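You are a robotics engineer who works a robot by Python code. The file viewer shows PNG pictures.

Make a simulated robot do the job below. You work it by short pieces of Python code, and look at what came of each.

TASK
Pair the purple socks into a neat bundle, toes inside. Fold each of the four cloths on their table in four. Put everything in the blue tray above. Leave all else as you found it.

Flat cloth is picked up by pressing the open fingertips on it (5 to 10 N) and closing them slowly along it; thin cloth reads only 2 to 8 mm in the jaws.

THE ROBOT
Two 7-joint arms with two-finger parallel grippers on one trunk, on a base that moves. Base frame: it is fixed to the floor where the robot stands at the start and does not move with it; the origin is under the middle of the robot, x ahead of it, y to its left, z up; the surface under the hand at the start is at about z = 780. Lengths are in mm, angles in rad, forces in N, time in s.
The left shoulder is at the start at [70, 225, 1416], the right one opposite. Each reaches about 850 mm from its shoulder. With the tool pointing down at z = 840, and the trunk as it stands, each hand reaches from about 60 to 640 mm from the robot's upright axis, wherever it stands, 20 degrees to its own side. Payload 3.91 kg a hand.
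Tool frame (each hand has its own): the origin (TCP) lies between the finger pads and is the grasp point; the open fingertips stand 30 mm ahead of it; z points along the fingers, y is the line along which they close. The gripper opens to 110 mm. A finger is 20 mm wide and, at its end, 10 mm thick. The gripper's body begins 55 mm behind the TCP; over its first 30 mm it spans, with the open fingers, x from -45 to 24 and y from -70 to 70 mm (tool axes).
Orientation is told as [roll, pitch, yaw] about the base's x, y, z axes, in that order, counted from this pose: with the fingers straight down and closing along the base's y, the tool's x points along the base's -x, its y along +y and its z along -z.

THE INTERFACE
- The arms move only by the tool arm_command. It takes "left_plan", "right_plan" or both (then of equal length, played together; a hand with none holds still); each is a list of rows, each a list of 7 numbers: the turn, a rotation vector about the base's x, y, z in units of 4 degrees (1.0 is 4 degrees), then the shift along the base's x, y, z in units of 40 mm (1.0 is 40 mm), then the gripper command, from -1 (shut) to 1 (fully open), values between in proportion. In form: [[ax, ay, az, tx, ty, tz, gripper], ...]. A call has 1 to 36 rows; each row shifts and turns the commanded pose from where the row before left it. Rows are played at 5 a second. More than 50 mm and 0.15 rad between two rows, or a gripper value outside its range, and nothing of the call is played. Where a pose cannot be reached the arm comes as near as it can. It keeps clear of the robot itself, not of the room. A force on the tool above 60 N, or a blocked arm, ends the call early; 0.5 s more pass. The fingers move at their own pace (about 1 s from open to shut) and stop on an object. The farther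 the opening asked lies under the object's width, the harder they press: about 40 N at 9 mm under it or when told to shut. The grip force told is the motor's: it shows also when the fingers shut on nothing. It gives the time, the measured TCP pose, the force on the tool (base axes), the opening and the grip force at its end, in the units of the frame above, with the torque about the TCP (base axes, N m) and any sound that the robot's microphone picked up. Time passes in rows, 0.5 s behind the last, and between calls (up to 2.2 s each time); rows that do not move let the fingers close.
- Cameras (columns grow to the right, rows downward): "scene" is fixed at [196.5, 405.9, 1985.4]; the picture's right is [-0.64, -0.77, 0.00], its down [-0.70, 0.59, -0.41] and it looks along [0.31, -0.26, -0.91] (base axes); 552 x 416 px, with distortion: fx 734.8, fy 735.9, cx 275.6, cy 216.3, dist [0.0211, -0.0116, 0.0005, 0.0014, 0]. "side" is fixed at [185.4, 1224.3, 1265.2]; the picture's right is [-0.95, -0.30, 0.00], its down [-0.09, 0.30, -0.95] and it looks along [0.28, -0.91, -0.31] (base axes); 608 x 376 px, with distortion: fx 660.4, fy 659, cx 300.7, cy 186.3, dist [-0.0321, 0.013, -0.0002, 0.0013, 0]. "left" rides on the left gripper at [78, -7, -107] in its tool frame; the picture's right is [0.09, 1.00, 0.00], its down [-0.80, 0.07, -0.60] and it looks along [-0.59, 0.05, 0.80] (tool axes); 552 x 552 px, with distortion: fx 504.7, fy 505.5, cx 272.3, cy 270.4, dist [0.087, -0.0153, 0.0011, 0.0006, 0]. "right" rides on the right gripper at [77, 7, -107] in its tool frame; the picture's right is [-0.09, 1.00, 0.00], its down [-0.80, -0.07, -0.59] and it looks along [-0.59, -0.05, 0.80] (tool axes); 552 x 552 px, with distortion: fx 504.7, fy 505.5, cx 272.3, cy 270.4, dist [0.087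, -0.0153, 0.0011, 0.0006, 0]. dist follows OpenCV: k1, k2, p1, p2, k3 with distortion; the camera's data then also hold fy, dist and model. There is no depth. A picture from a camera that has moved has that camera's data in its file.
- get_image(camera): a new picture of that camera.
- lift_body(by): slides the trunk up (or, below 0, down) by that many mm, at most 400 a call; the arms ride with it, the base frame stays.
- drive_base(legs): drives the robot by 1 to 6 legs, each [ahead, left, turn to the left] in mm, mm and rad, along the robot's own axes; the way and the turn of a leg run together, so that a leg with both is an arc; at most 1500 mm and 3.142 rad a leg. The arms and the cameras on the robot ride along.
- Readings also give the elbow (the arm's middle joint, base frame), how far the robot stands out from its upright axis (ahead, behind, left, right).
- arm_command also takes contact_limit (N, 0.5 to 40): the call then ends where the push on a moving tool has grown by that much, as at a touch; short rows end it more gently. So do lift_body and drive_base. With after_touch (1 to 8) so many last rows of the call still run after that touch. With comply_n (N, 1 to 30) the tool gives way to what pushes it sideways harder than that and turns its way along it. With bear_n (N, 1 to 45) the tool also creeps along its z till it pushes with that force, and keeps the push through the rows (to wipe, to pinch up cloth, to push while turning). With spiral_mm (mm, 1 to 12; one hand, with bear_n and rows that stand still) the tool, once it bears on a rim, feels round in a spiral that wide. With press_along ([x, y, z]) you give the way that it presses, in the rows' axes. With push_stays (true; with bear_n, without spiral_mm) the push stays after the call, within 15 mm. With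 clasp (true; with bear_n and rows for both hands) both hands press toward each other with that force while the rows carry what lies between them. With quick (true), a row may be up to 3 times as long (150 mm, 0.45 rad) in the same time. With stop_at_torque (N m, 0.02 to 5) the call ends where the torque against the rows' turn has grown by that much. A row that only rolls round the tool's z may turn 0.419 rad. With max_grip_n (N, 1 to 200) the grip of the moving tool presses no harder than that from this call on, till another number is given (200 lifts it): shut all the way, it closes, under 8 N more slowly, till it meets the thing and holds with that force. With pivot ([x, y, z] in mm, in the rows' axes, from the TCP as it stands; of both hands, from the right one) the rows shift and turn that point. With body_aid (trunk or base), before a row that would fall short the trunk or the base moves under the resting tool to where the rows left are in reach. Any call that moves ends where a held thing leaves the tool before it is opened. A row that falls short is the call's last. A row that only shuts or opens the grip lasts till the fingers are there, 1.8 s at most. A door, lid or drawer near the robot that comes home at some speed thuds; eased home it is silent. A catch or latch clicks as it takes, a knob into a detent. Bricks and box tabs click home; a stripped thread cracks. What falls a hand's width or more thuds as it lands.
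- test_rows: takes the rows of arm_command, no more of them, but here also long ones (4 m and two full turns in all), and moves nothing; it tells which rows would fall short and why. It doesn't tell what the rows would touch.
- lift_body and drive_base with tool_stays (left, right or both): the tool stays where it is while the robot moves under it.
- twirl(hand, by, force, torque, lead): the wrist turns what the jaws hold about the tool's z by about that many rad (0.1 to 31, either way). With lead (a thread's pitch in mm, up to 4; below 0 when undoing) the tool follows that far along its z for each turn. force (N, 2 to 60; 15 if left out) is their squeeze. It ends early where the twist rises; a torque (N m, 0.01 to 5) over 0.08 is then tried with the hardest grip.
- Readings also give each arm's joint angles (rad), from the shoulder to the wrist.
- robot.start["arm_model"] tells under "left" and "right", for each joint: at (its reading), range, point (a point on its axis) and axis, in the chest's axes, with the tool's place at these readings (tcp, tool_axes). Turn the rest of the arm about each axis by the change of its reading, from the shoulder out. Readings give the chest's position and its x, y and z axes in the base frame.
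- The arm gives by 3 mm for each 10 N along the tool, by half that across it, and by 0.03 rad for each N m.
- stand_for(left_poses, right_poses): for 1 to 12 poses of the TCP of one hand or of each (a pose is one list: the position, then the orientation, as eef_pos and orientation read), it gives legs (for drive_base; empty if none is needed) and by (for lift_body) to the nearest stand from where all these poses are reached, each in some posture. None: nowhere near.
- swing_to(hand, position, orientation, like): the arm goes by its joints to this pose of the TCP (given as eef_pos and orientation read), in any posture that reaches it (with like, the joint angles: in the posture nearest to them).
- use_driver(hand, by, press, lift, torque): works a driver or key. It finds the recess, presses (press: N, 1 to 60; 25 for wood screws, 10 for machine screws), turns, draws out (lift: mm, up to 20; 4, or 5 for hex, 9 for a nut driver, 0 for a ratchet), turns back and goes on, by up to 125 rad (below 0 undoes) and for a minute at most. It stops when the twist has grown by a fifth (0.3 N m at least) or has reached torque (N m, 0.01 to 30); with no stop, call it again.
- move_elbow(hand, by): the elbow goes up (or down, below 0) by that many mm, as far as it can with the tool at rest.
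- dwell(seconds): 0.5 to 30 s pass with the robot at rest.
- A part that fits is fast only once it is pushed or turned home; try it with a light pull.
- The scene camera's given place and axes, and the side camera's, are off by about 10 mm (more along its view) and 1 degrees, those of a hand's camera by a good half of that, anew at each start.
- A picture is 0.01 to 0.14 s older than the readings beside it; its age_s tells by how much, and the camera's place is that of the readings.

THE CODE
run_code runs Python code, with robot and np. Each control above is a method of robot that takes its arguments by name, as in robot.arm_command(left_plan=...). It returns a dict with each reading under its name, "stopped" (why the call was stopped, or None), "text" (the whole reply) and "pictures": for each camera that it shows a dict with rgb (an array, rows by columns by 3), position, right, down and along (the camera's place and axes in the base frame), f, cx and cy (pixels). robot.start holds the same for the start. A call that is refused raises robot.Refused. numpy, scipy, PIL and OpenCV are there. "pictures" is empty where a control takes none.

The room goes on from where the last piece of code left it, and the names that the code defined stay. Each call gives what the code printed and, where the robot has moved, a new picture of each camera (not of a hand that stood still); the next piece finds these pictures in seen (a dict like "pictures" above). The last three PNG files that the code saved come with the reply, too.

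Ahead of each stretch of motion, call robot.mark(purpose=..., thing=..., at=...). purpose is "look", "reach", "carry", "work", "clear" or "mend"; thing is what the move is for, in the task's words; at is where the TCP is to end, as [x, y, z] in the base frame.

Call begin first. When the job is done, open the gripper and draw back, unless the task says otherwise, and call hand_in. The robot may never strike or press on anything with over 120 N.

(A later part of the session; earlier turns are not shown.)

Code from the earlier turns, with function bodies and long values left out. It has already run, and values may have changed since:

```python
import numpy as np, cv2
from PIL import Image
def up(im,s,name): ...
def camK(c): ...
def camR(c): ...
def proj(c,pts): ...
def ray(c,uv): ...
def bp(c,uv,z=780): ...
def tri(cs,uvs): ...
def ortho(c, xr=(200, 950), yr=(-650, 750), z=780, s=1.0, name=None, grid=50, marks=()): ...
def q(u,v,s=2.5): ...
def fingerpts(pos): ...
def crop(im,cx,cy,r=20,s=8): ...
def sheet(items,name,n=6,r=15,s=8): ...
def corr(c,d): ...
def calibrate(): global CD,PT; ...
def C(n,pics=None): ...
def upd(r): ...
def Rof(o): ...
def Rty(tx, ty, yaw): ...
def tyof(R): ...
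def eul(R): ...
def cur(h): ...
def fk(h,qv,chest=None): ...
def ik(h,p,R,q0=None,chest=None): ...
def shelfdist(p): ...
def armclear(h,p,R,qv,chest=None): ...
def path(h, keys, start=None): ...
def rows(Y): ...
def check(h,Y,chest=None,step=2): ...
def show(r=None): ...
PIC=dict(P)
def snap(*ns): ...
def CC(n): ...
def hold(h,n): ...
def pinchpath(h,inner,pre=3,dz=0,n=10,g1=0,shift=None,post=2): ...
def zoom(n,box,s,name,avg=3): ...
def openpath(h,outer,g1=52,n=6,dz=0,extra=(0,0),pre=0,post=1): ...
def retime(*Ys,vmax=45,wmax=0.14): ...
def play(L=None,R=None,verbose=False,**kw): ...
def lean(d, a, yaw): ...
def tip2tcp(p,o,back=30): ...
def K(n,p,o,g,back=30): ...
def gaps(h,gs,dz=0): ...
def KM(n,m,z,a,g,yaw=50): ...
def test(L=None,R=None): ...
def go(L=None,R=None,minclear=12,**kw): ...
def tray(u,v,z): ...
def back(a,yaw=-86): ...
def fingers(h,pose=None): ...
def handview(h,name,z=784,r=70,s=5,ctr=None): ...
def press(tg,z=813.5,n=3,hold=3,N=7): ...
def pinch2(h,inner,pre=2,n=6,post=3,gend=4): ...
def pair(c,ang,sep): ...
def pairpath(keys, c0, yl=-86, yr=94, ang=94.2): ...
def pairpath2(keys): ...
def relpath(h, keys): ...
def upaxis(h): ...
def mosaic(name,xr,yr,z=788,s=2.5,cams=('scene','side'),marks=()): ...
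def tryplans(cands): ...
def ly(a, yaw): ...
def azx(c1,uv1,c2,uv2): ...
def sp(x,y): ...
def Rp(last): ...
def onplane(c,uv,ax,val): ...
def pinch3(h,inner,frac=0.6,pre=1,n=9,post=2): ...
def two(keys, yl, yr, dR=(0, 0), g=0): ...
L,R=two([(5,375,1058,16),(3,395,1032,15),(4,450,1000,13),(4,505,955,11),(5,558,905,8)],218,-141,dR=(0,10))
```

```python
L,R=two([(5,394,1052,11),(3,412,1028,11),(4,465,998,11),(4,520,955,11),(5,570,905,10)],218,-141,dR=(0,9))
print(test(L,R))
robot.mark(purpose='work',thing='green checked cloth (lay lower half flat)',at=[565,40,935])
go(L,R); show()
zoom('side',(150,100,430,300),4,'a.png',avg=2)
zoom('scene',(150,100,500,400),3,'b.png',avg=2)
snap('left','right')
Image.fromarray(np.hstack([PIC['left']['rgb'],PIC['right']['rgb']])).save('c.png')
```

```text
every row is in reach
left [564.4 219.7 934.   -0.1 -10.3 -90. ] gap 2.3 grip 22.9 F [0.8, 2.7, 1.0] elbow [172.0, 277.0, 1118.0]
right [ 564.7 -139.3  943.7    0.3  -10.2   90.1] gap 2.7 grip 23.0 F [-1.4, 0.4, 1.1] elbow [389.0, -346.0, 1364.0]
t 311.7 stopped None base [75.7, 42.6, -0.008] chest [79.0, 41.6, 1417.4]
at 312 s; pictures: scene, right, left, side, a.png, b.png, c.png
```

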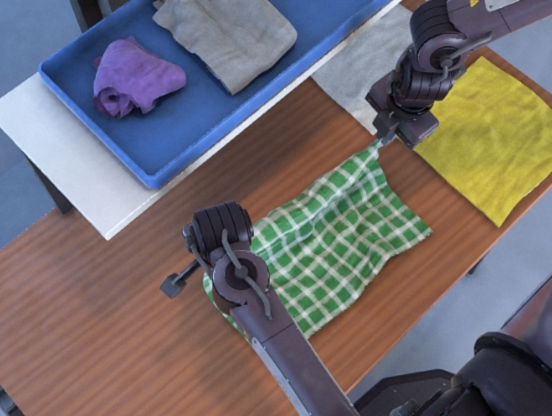

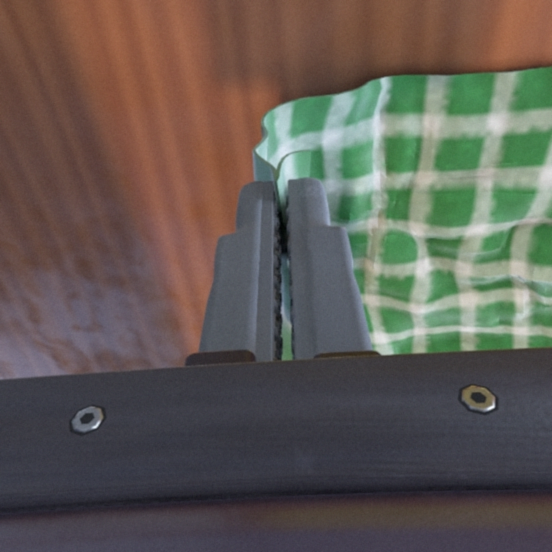

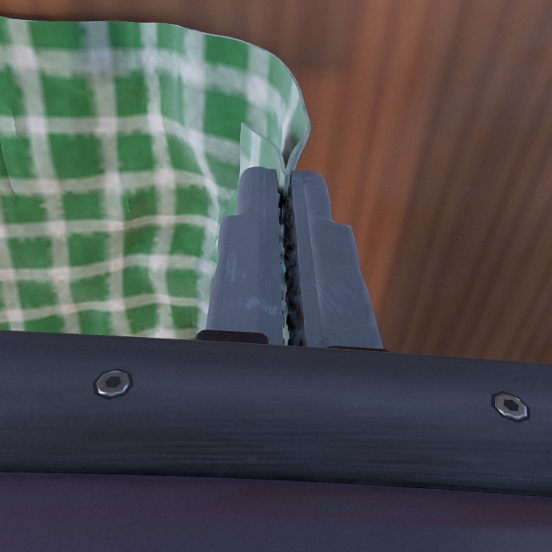

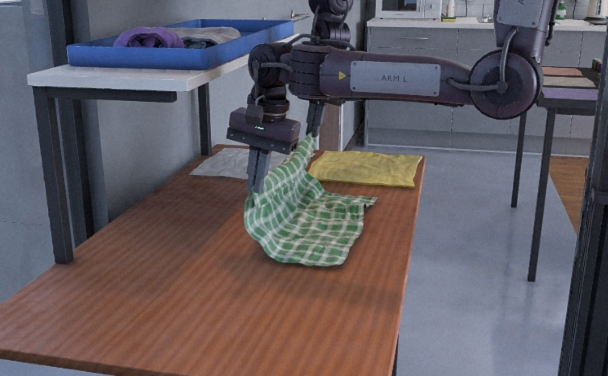

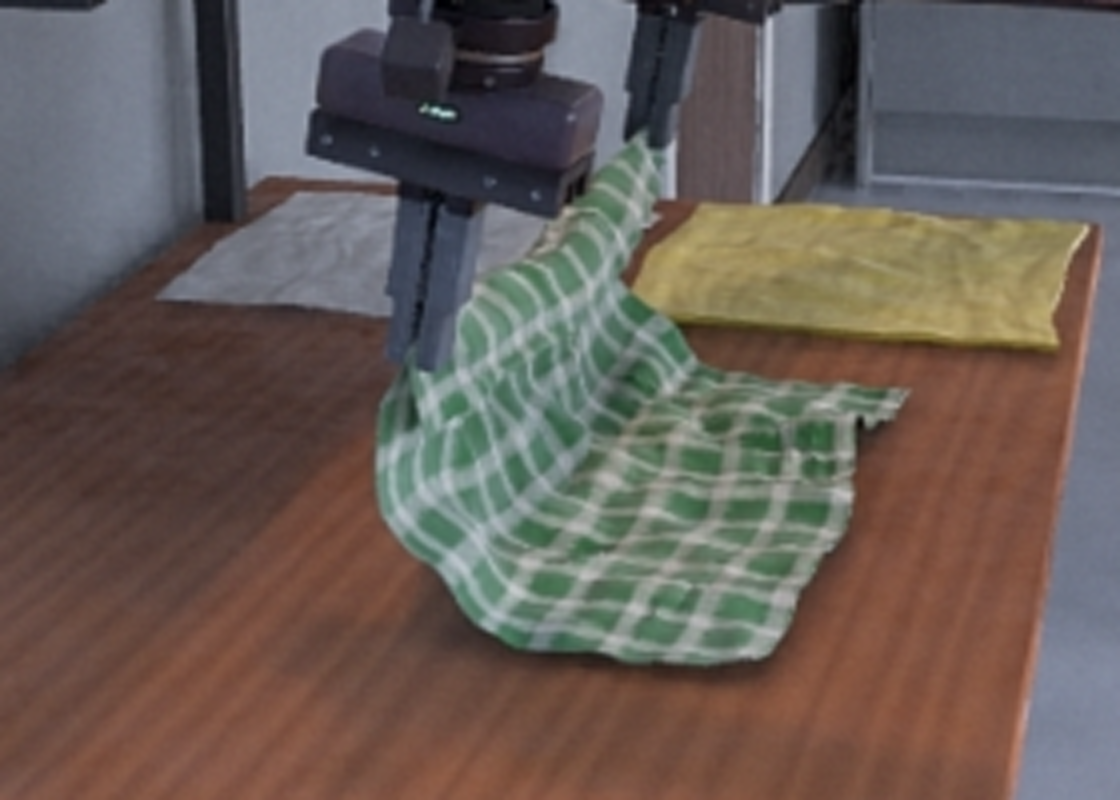

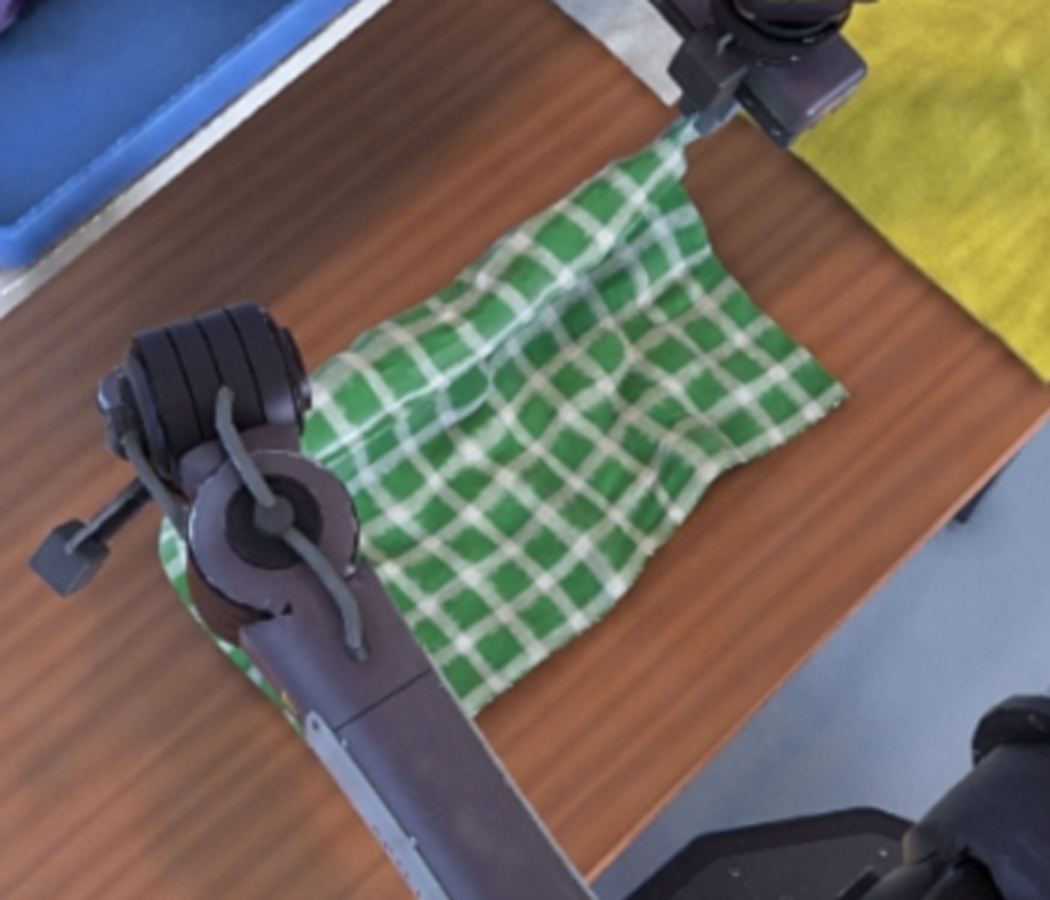

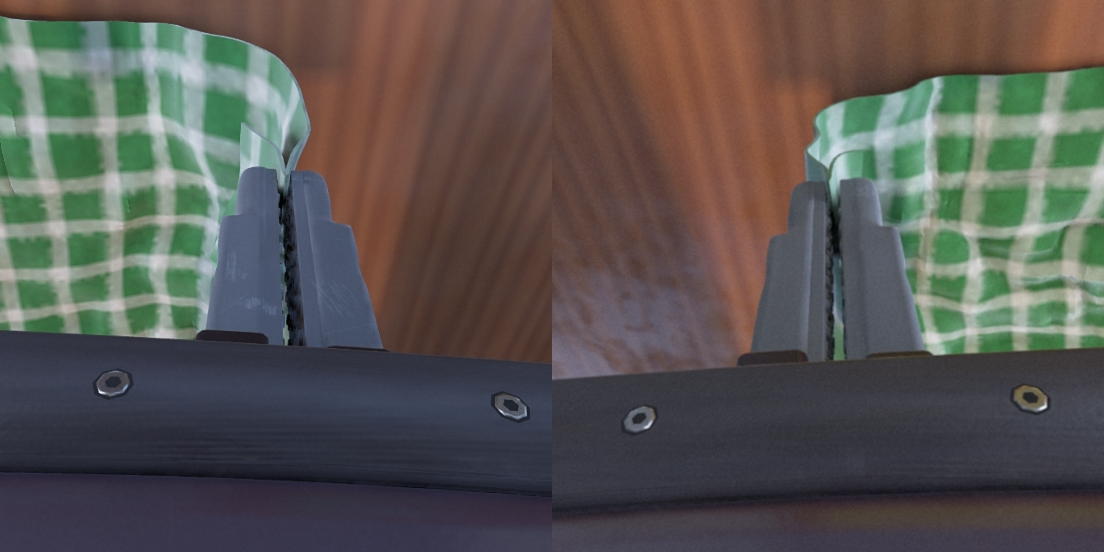

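```python
mosaic('a.png',(380,620),(-200,280),z=783,s=2.4)
print(bp(CC('side'),[(150+770/4,100+660/4),(150+908/4,100+392/4)],783), bp(CC('scene'),[(150+848/3,100+395/3)],783))
```

```text
[[ 412.13  216.58  783.  ]
 [ 417.95 -141.58  783.  ]] [[ 419.37 -139.78  783.  ]]
at 312 s; pictures: a.png
```

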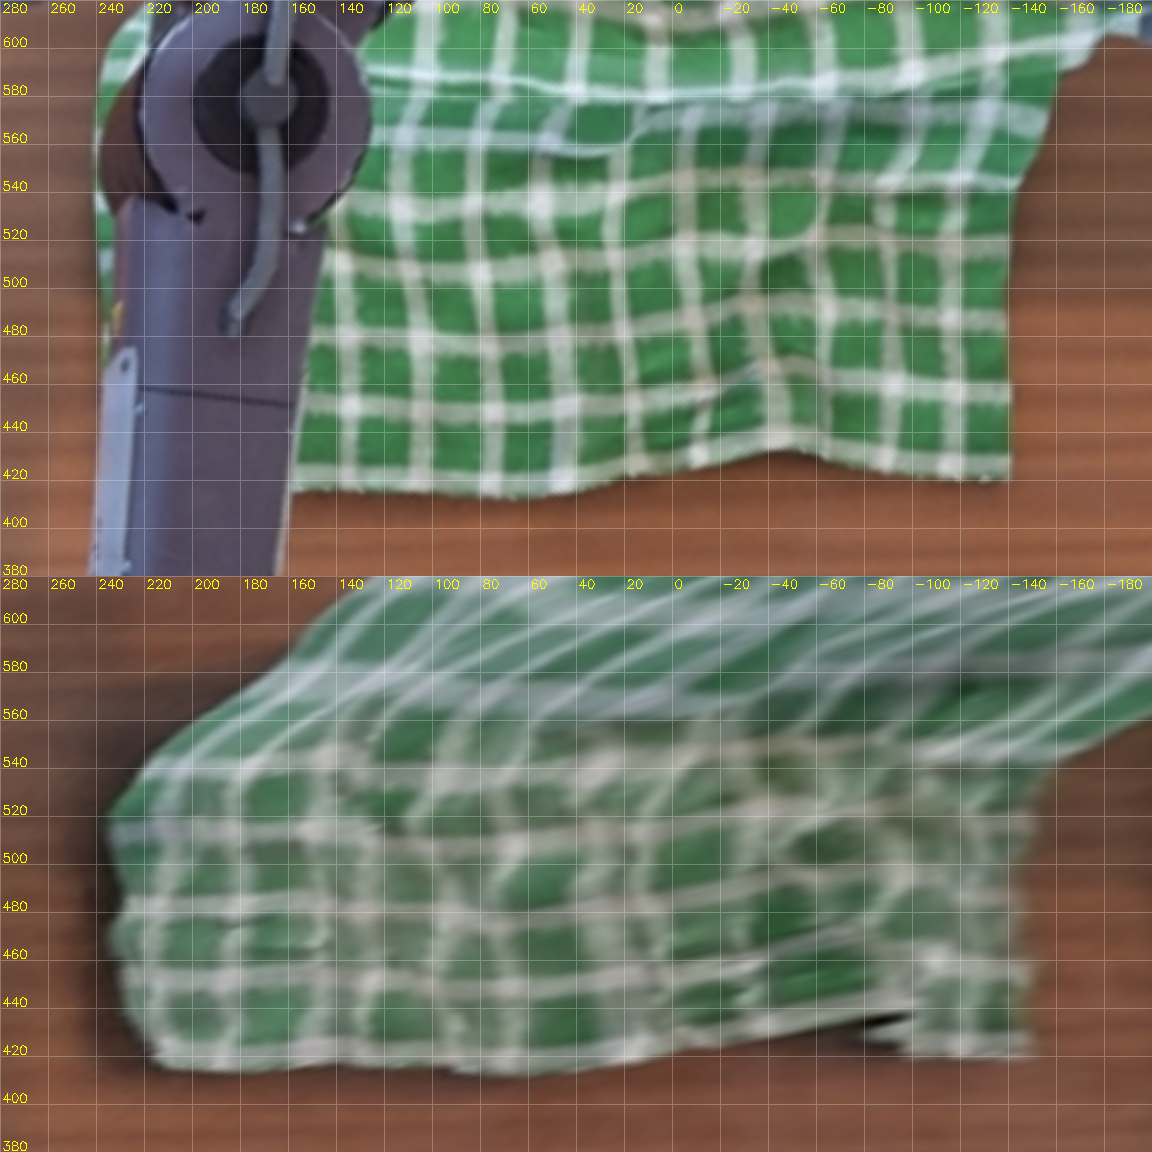

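```python
L,R=two([(3,545,882,0),(4,510,853,-15),(5,476,815,-35)],226,-132,dR=(-4,2))
print(test(L,R)); check('left',L); check('right',R)
robot.mark(purpose='work',thing='green checked cloth (first fold)',at=[490,47,840])
go(L,R); show()
zoom('side',(220,140,430,300),5,'a.png',avg=2)
zoom('scene',(150,100,500,400),3,'b.png',avg=2)
snap('left','right')
Image.fromarray(np.hstack([PIC['left']['rgb'],PIC['right']['rgb']])).save('c.png')
```

```text
every row is in reach
left ik err max 0.0 shelf clearance [55, 50, 40, 31, 27, 36, 57, 57] q [ 0.39 -0.05  0.03  0.79 -0.21 -1.8  -1.33]
right ik err max 4.9 shelf clearance [61, 79, 71, 61, 54, 55, 64, 64] q [ 1.05 -0.07 -2.54  0.38 -1.16  0.91  0.62]
left [495.1 225.7 839.3  -0.1  35.3 -90.2] gap 2.7 grip 23.0 F [1.6, 1.0, -1.0] elbow [276.0, 250.0, 1146.0]
right [ 490.5 -131.8  841.4   -0.5   35.1   90.1] gap 2.7 grip 22.6 F [0.6, -0.2, 2.3] elbow [312.0, -178.0, 1169.0]
t 318.1 stopped None base [75.6, 42.6, -0.008] chest [79.3, 42.1, 1416.5]
at 320 s; pictures: scene, right, left, side, a.png, b.png, c.png
```

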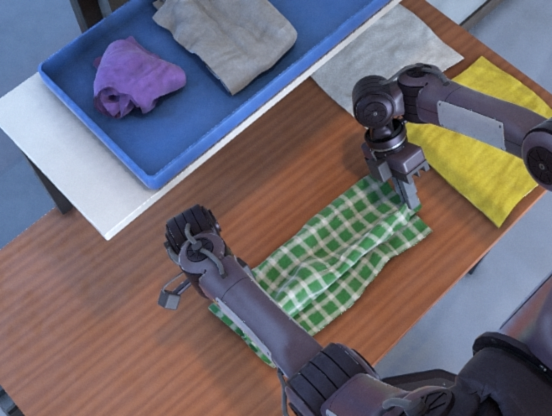

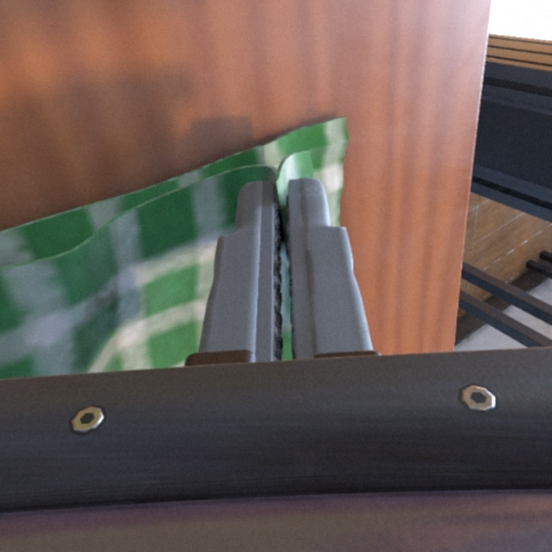

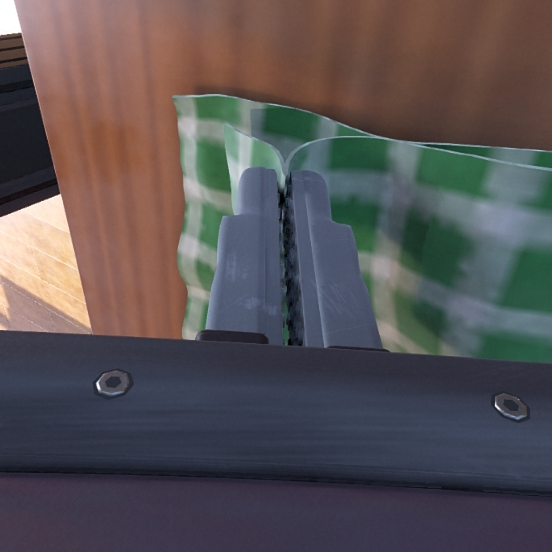

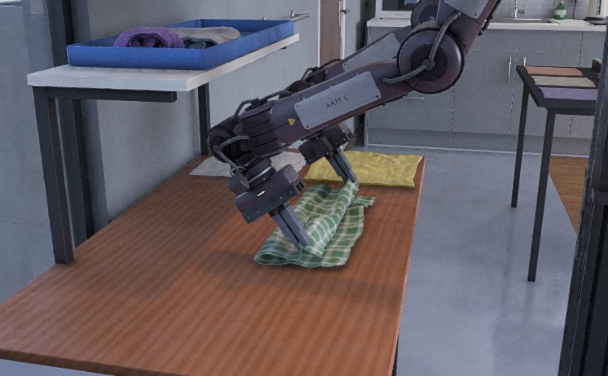

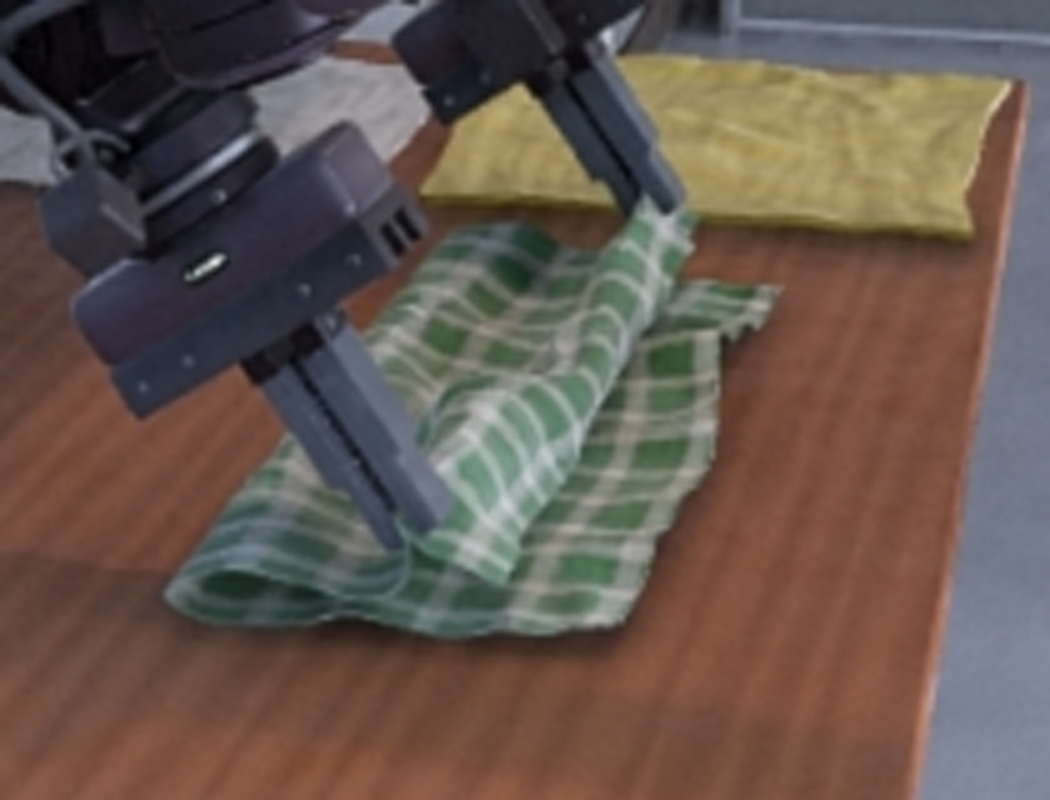

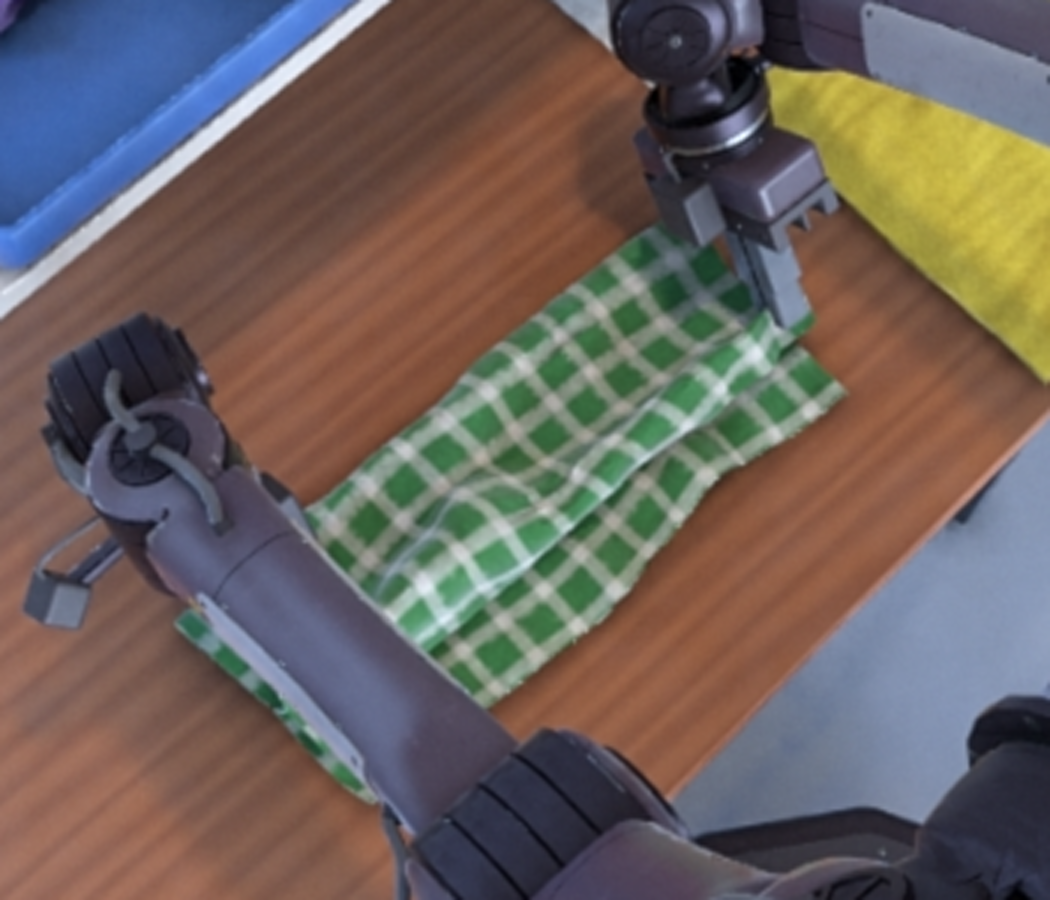

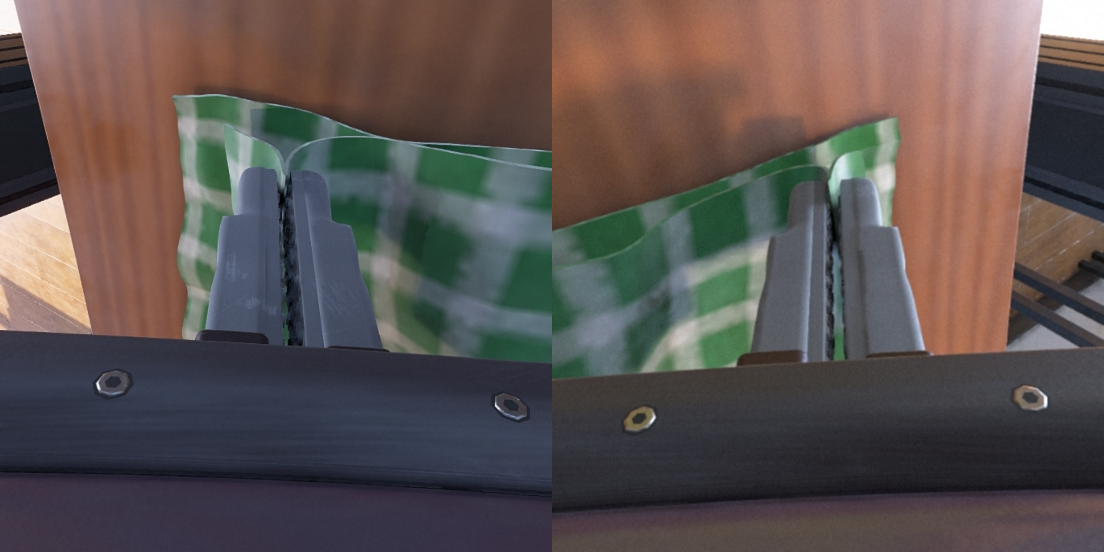

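```python
zoom('side',(290,170,390,275),10,'a.png',avg=6)
zoom('scene',(260,190,440,345),6,'b.png',avg=6)
ortho(CC('scene'),xr=(380,620),yr=(-200,280),z=790,s=2.4,name='c.png',grid=20)
```

```text
at 320 s; pictures: a.png, b.png, c.png
```

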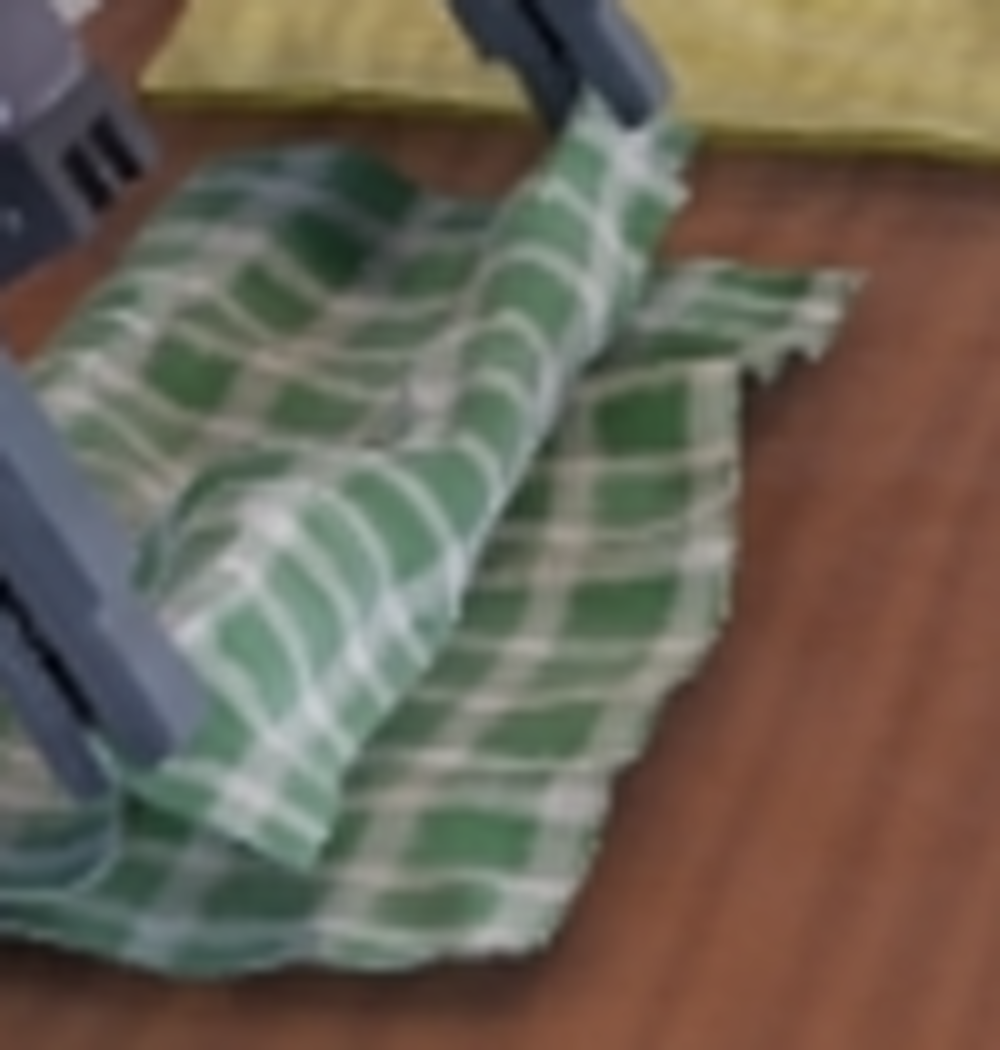

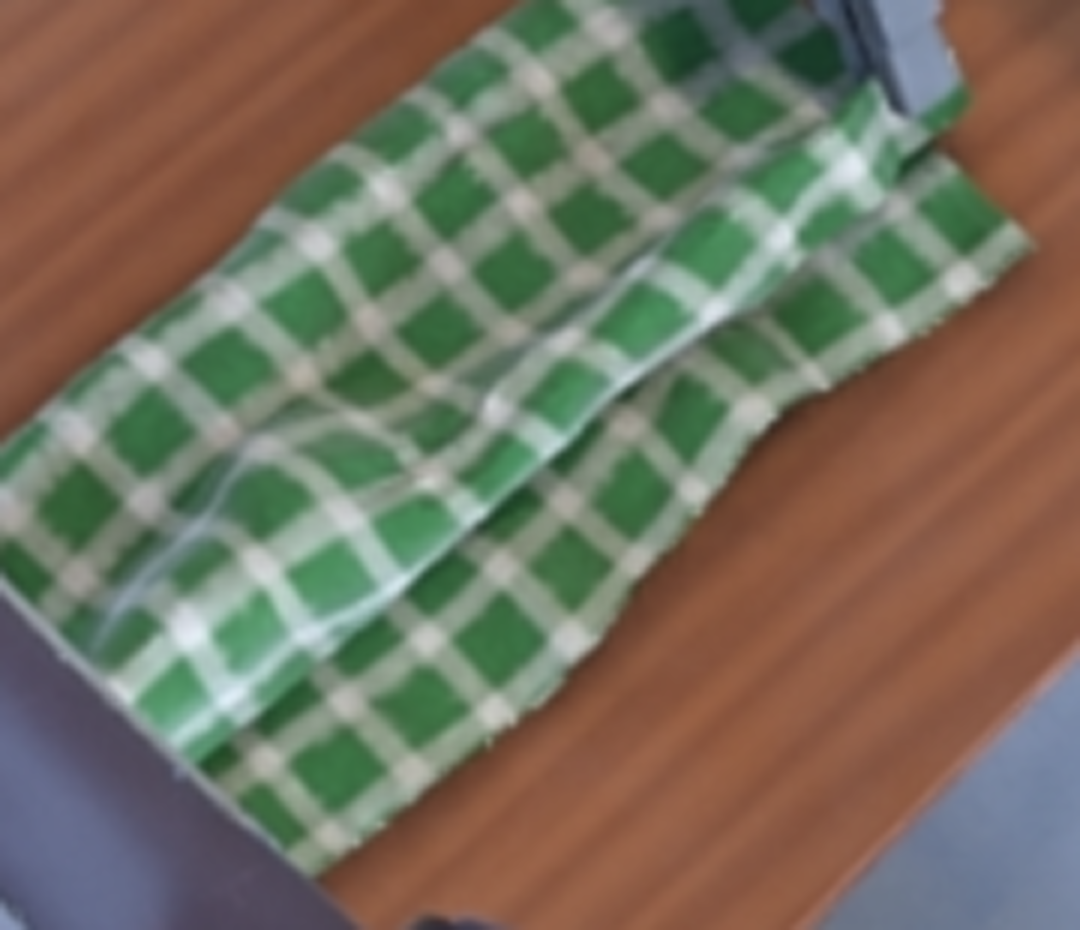

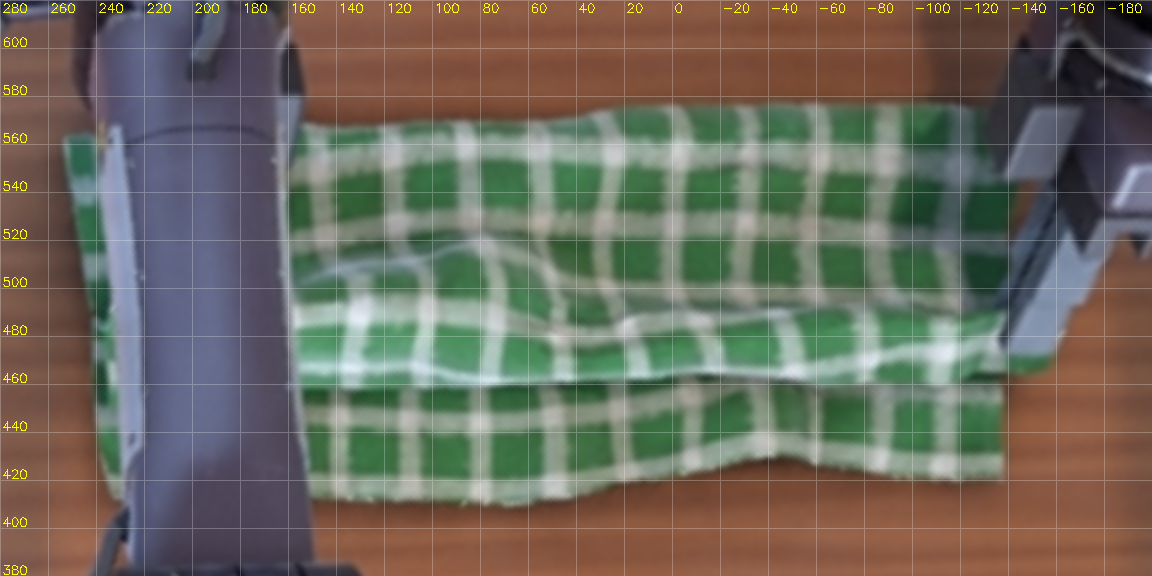

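```python
L,R=two([(3,495,806,-29),(3,512,795,-22)],225,-131,dR=(-4,1))
print(test(L,R)); check('left',L); check('right',R)
robot.mark(purpose='work',thing='green checked cloth (set the hem down flat)',at=[472,47,820])
go(L,R); show()
zoom('side',(220,140,430,300),5,'a.png',avg=3)
zoom('scene',(240,170,440,345),6,'b.png',avg=3)
```

```text
every row is in reach
left ik err max 0.0 shelf clearance [57, 55, 55, 57, 57] q [ 0.35 -0.03 -0.02  0.87 -0.23 -1.6  -1.3 ]
right ik err max 0.0 shelf clearance [68, 67, 68, 71, 71] q [ 0.48  0.03 -0.06  0.66 -0.9  -1.5  -0.66]
left [522.3 225.3 823.1   0.1  22.2 -89.7] gap 2.3 grip 22.1 F [2.3, 0.3, -1.4] elbow [261.0, 257.0, 1139.0]
right [ 518.6 -130.9  823.9    0.1   22.1   89.8] gap 2.7 grip 22.5 F [0.5, -0.4, 2.9] elbow [294.0, -191.0, 1157.0]
t 322.1 stopped None base [75.6, 42.6, -0.008] chest [79.2, 42.1, 1416.5]
at 322 s; pictures: scene, right, left, side, a.png, b.png
```

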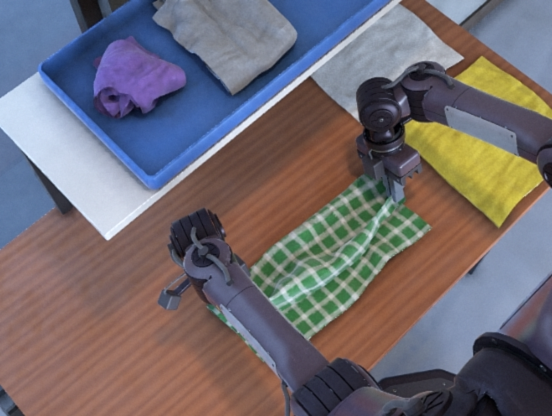

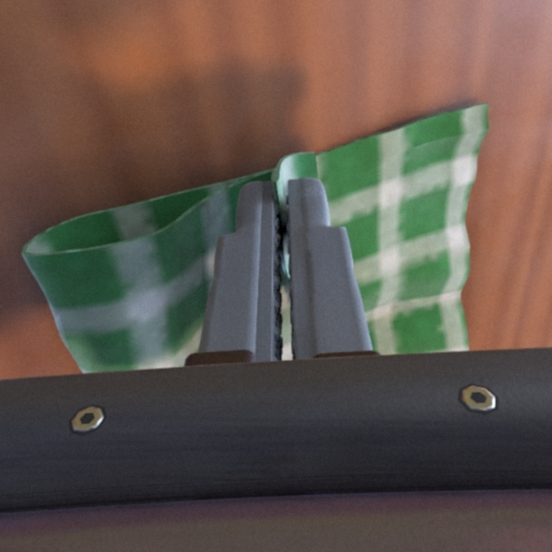

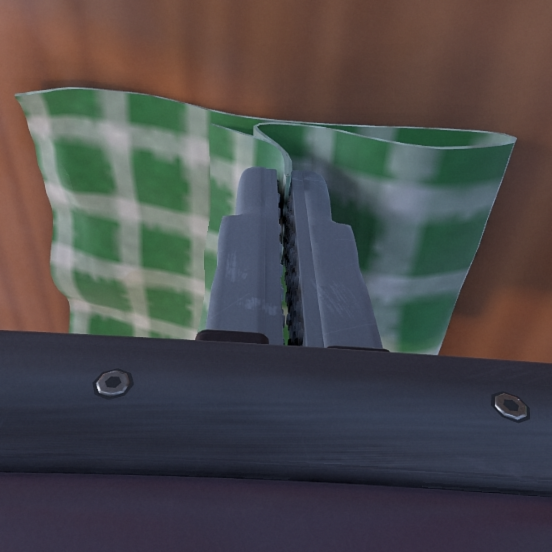

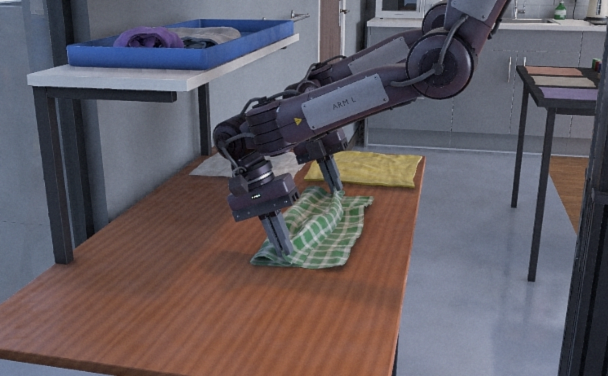

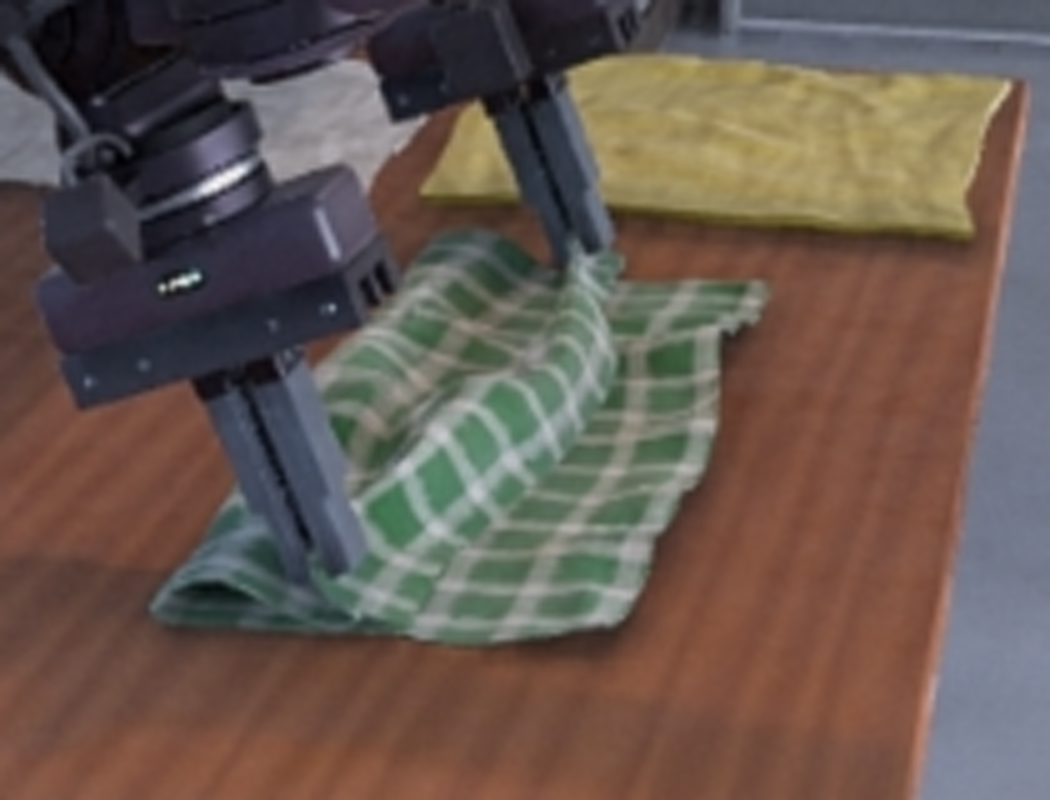

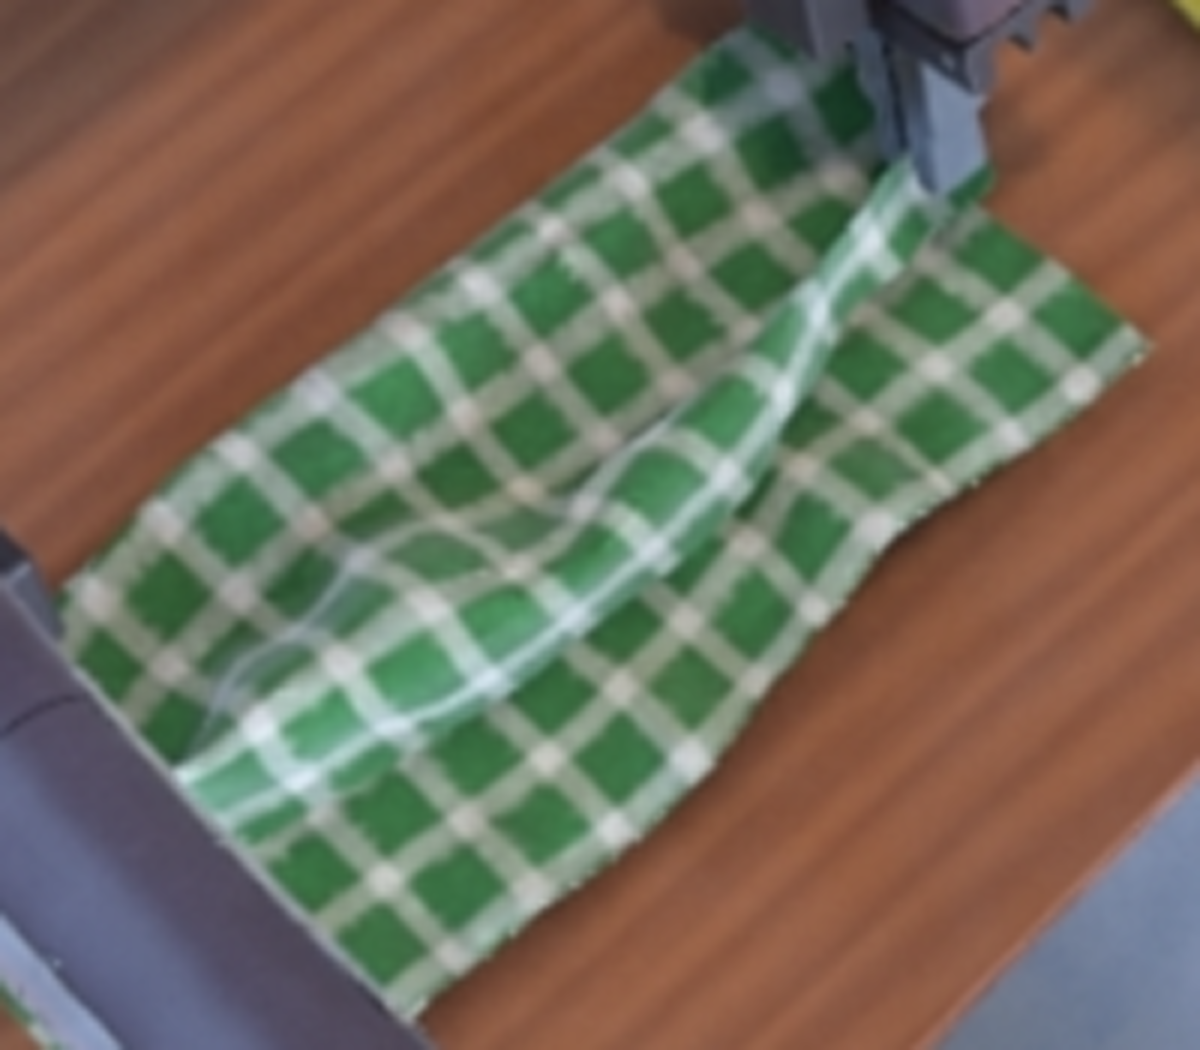

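```python
L,R=two([(5,474,792,-20),(3,472,788,0)],226,-132,dR=(-2,0))
go(L,R); show()
zoom('side',(220,140,430,300),5,'a.png',avg=3)
zoom('scene',(240,170,440,345),6,'b.png',avg=3)
snap('left','right')
Image.fromarray(np.hstack([PIC['left']['rgb'],PIC['right']['rgb']])).save('c.png')
```

```text
left [472.6 225.3 817.7  -0.   -0.2 -90.1] gap 2.3 grip 21.8 F [-0.1, 0.3, 1.1] elbow [132.0, 287.0, 1117.0]
right [ 469.7 -132.2  817.7    0.1    0.2   90.1] gap 2.7 grip 22.5 F [-0.3, 1.8, 2.0] elbow [173.0, -259.0, 1127.0]
t 324.5 stopped None base [75.6, 42.6, -0.008] chest [78.3, 42.0, 1416.5]
at 325 s; pictures: scene, right, left, side, a.png, b.png, c.png
```

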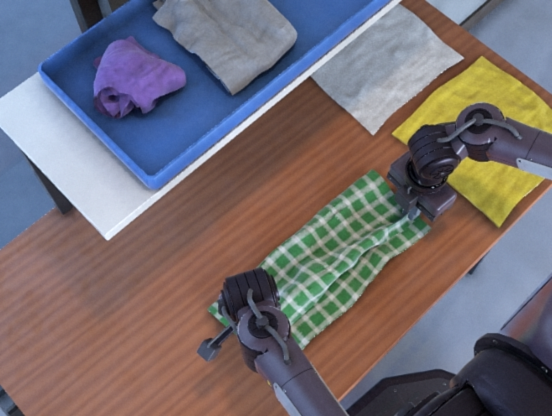

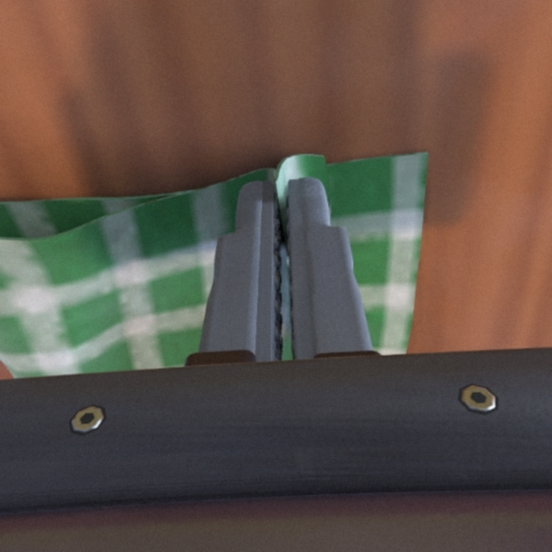

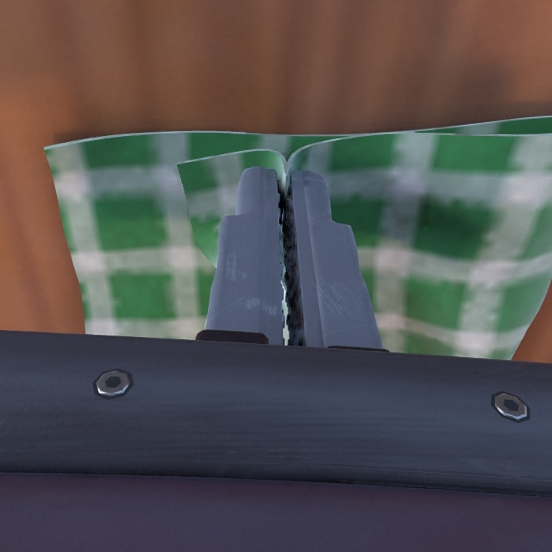

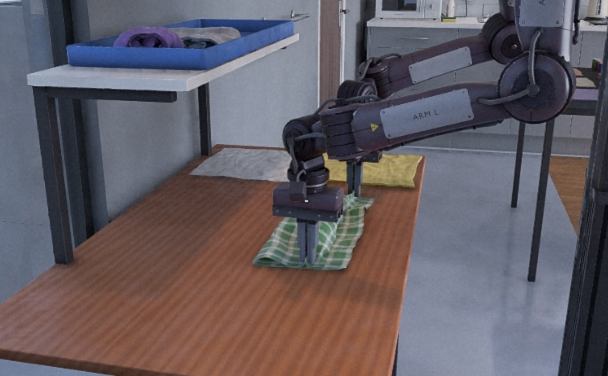

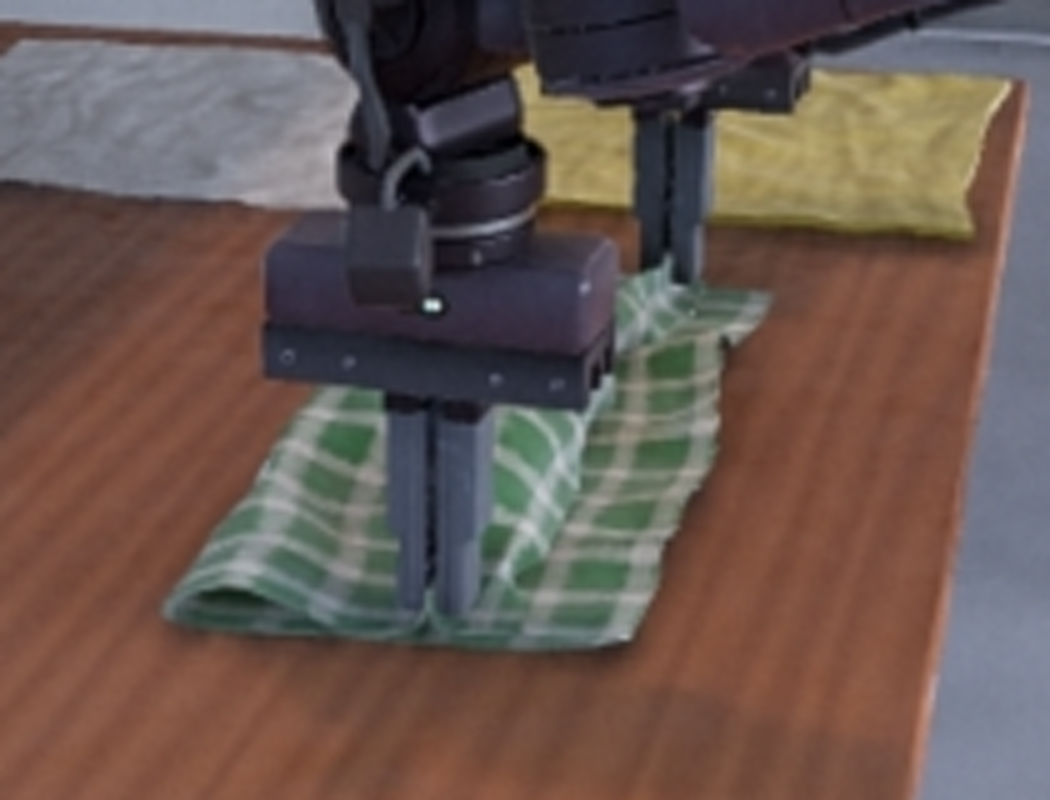

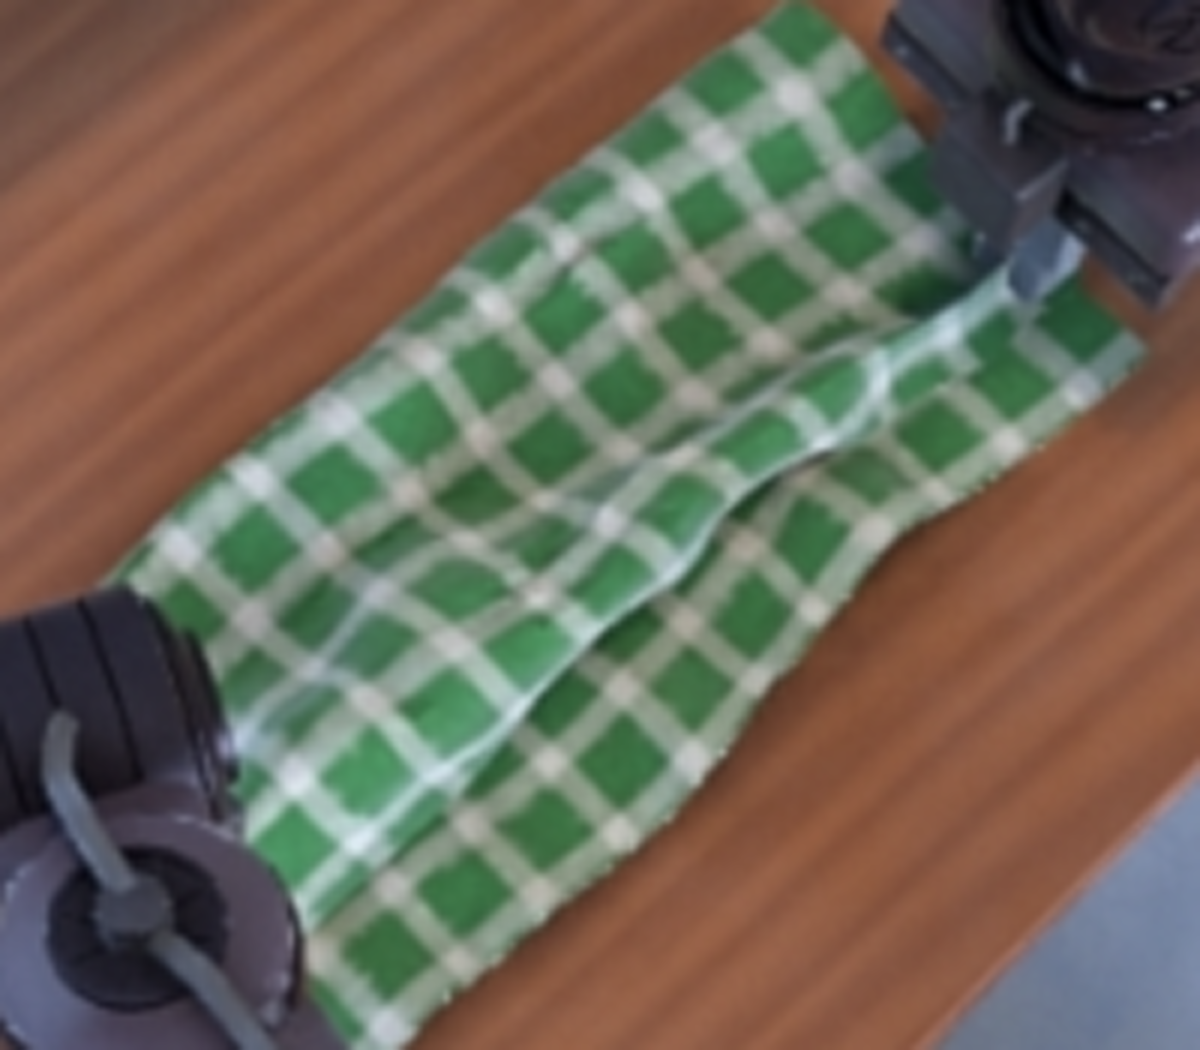

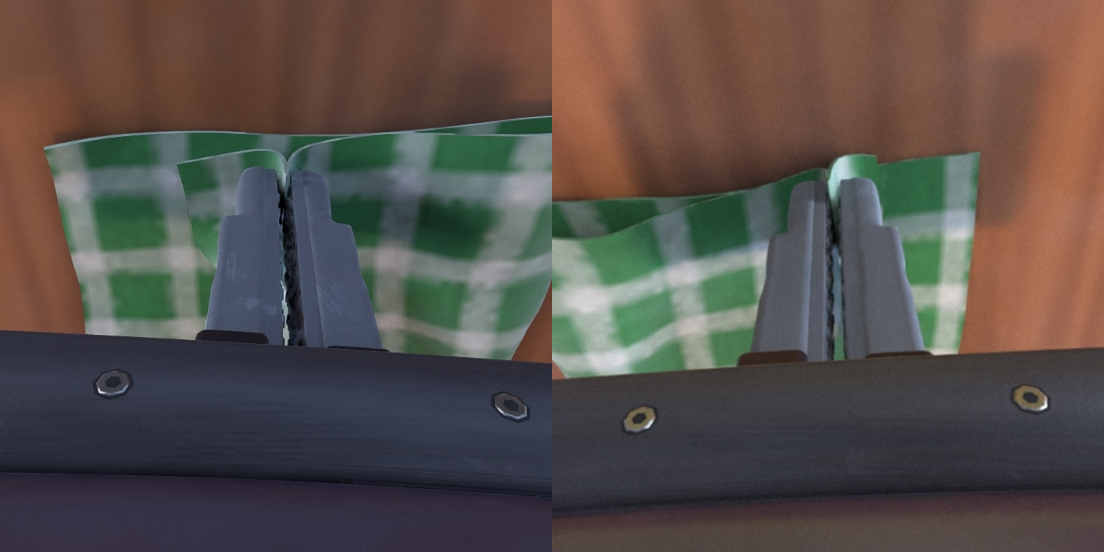

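```python
handview('left','a.png',r=90,s=5,z=784,ctr=[480,210]); handview('right','b.png',r=90,s=5,z=784,ctr=[480,-110])
snap('scene'); ortho(CC('scene'),xr=(380,620),yr=(-200,280),z=790,s=2.4,name='c.png',grid=20)
```

```text
at 325 s; pictures: a.png, b.png, c.png
```

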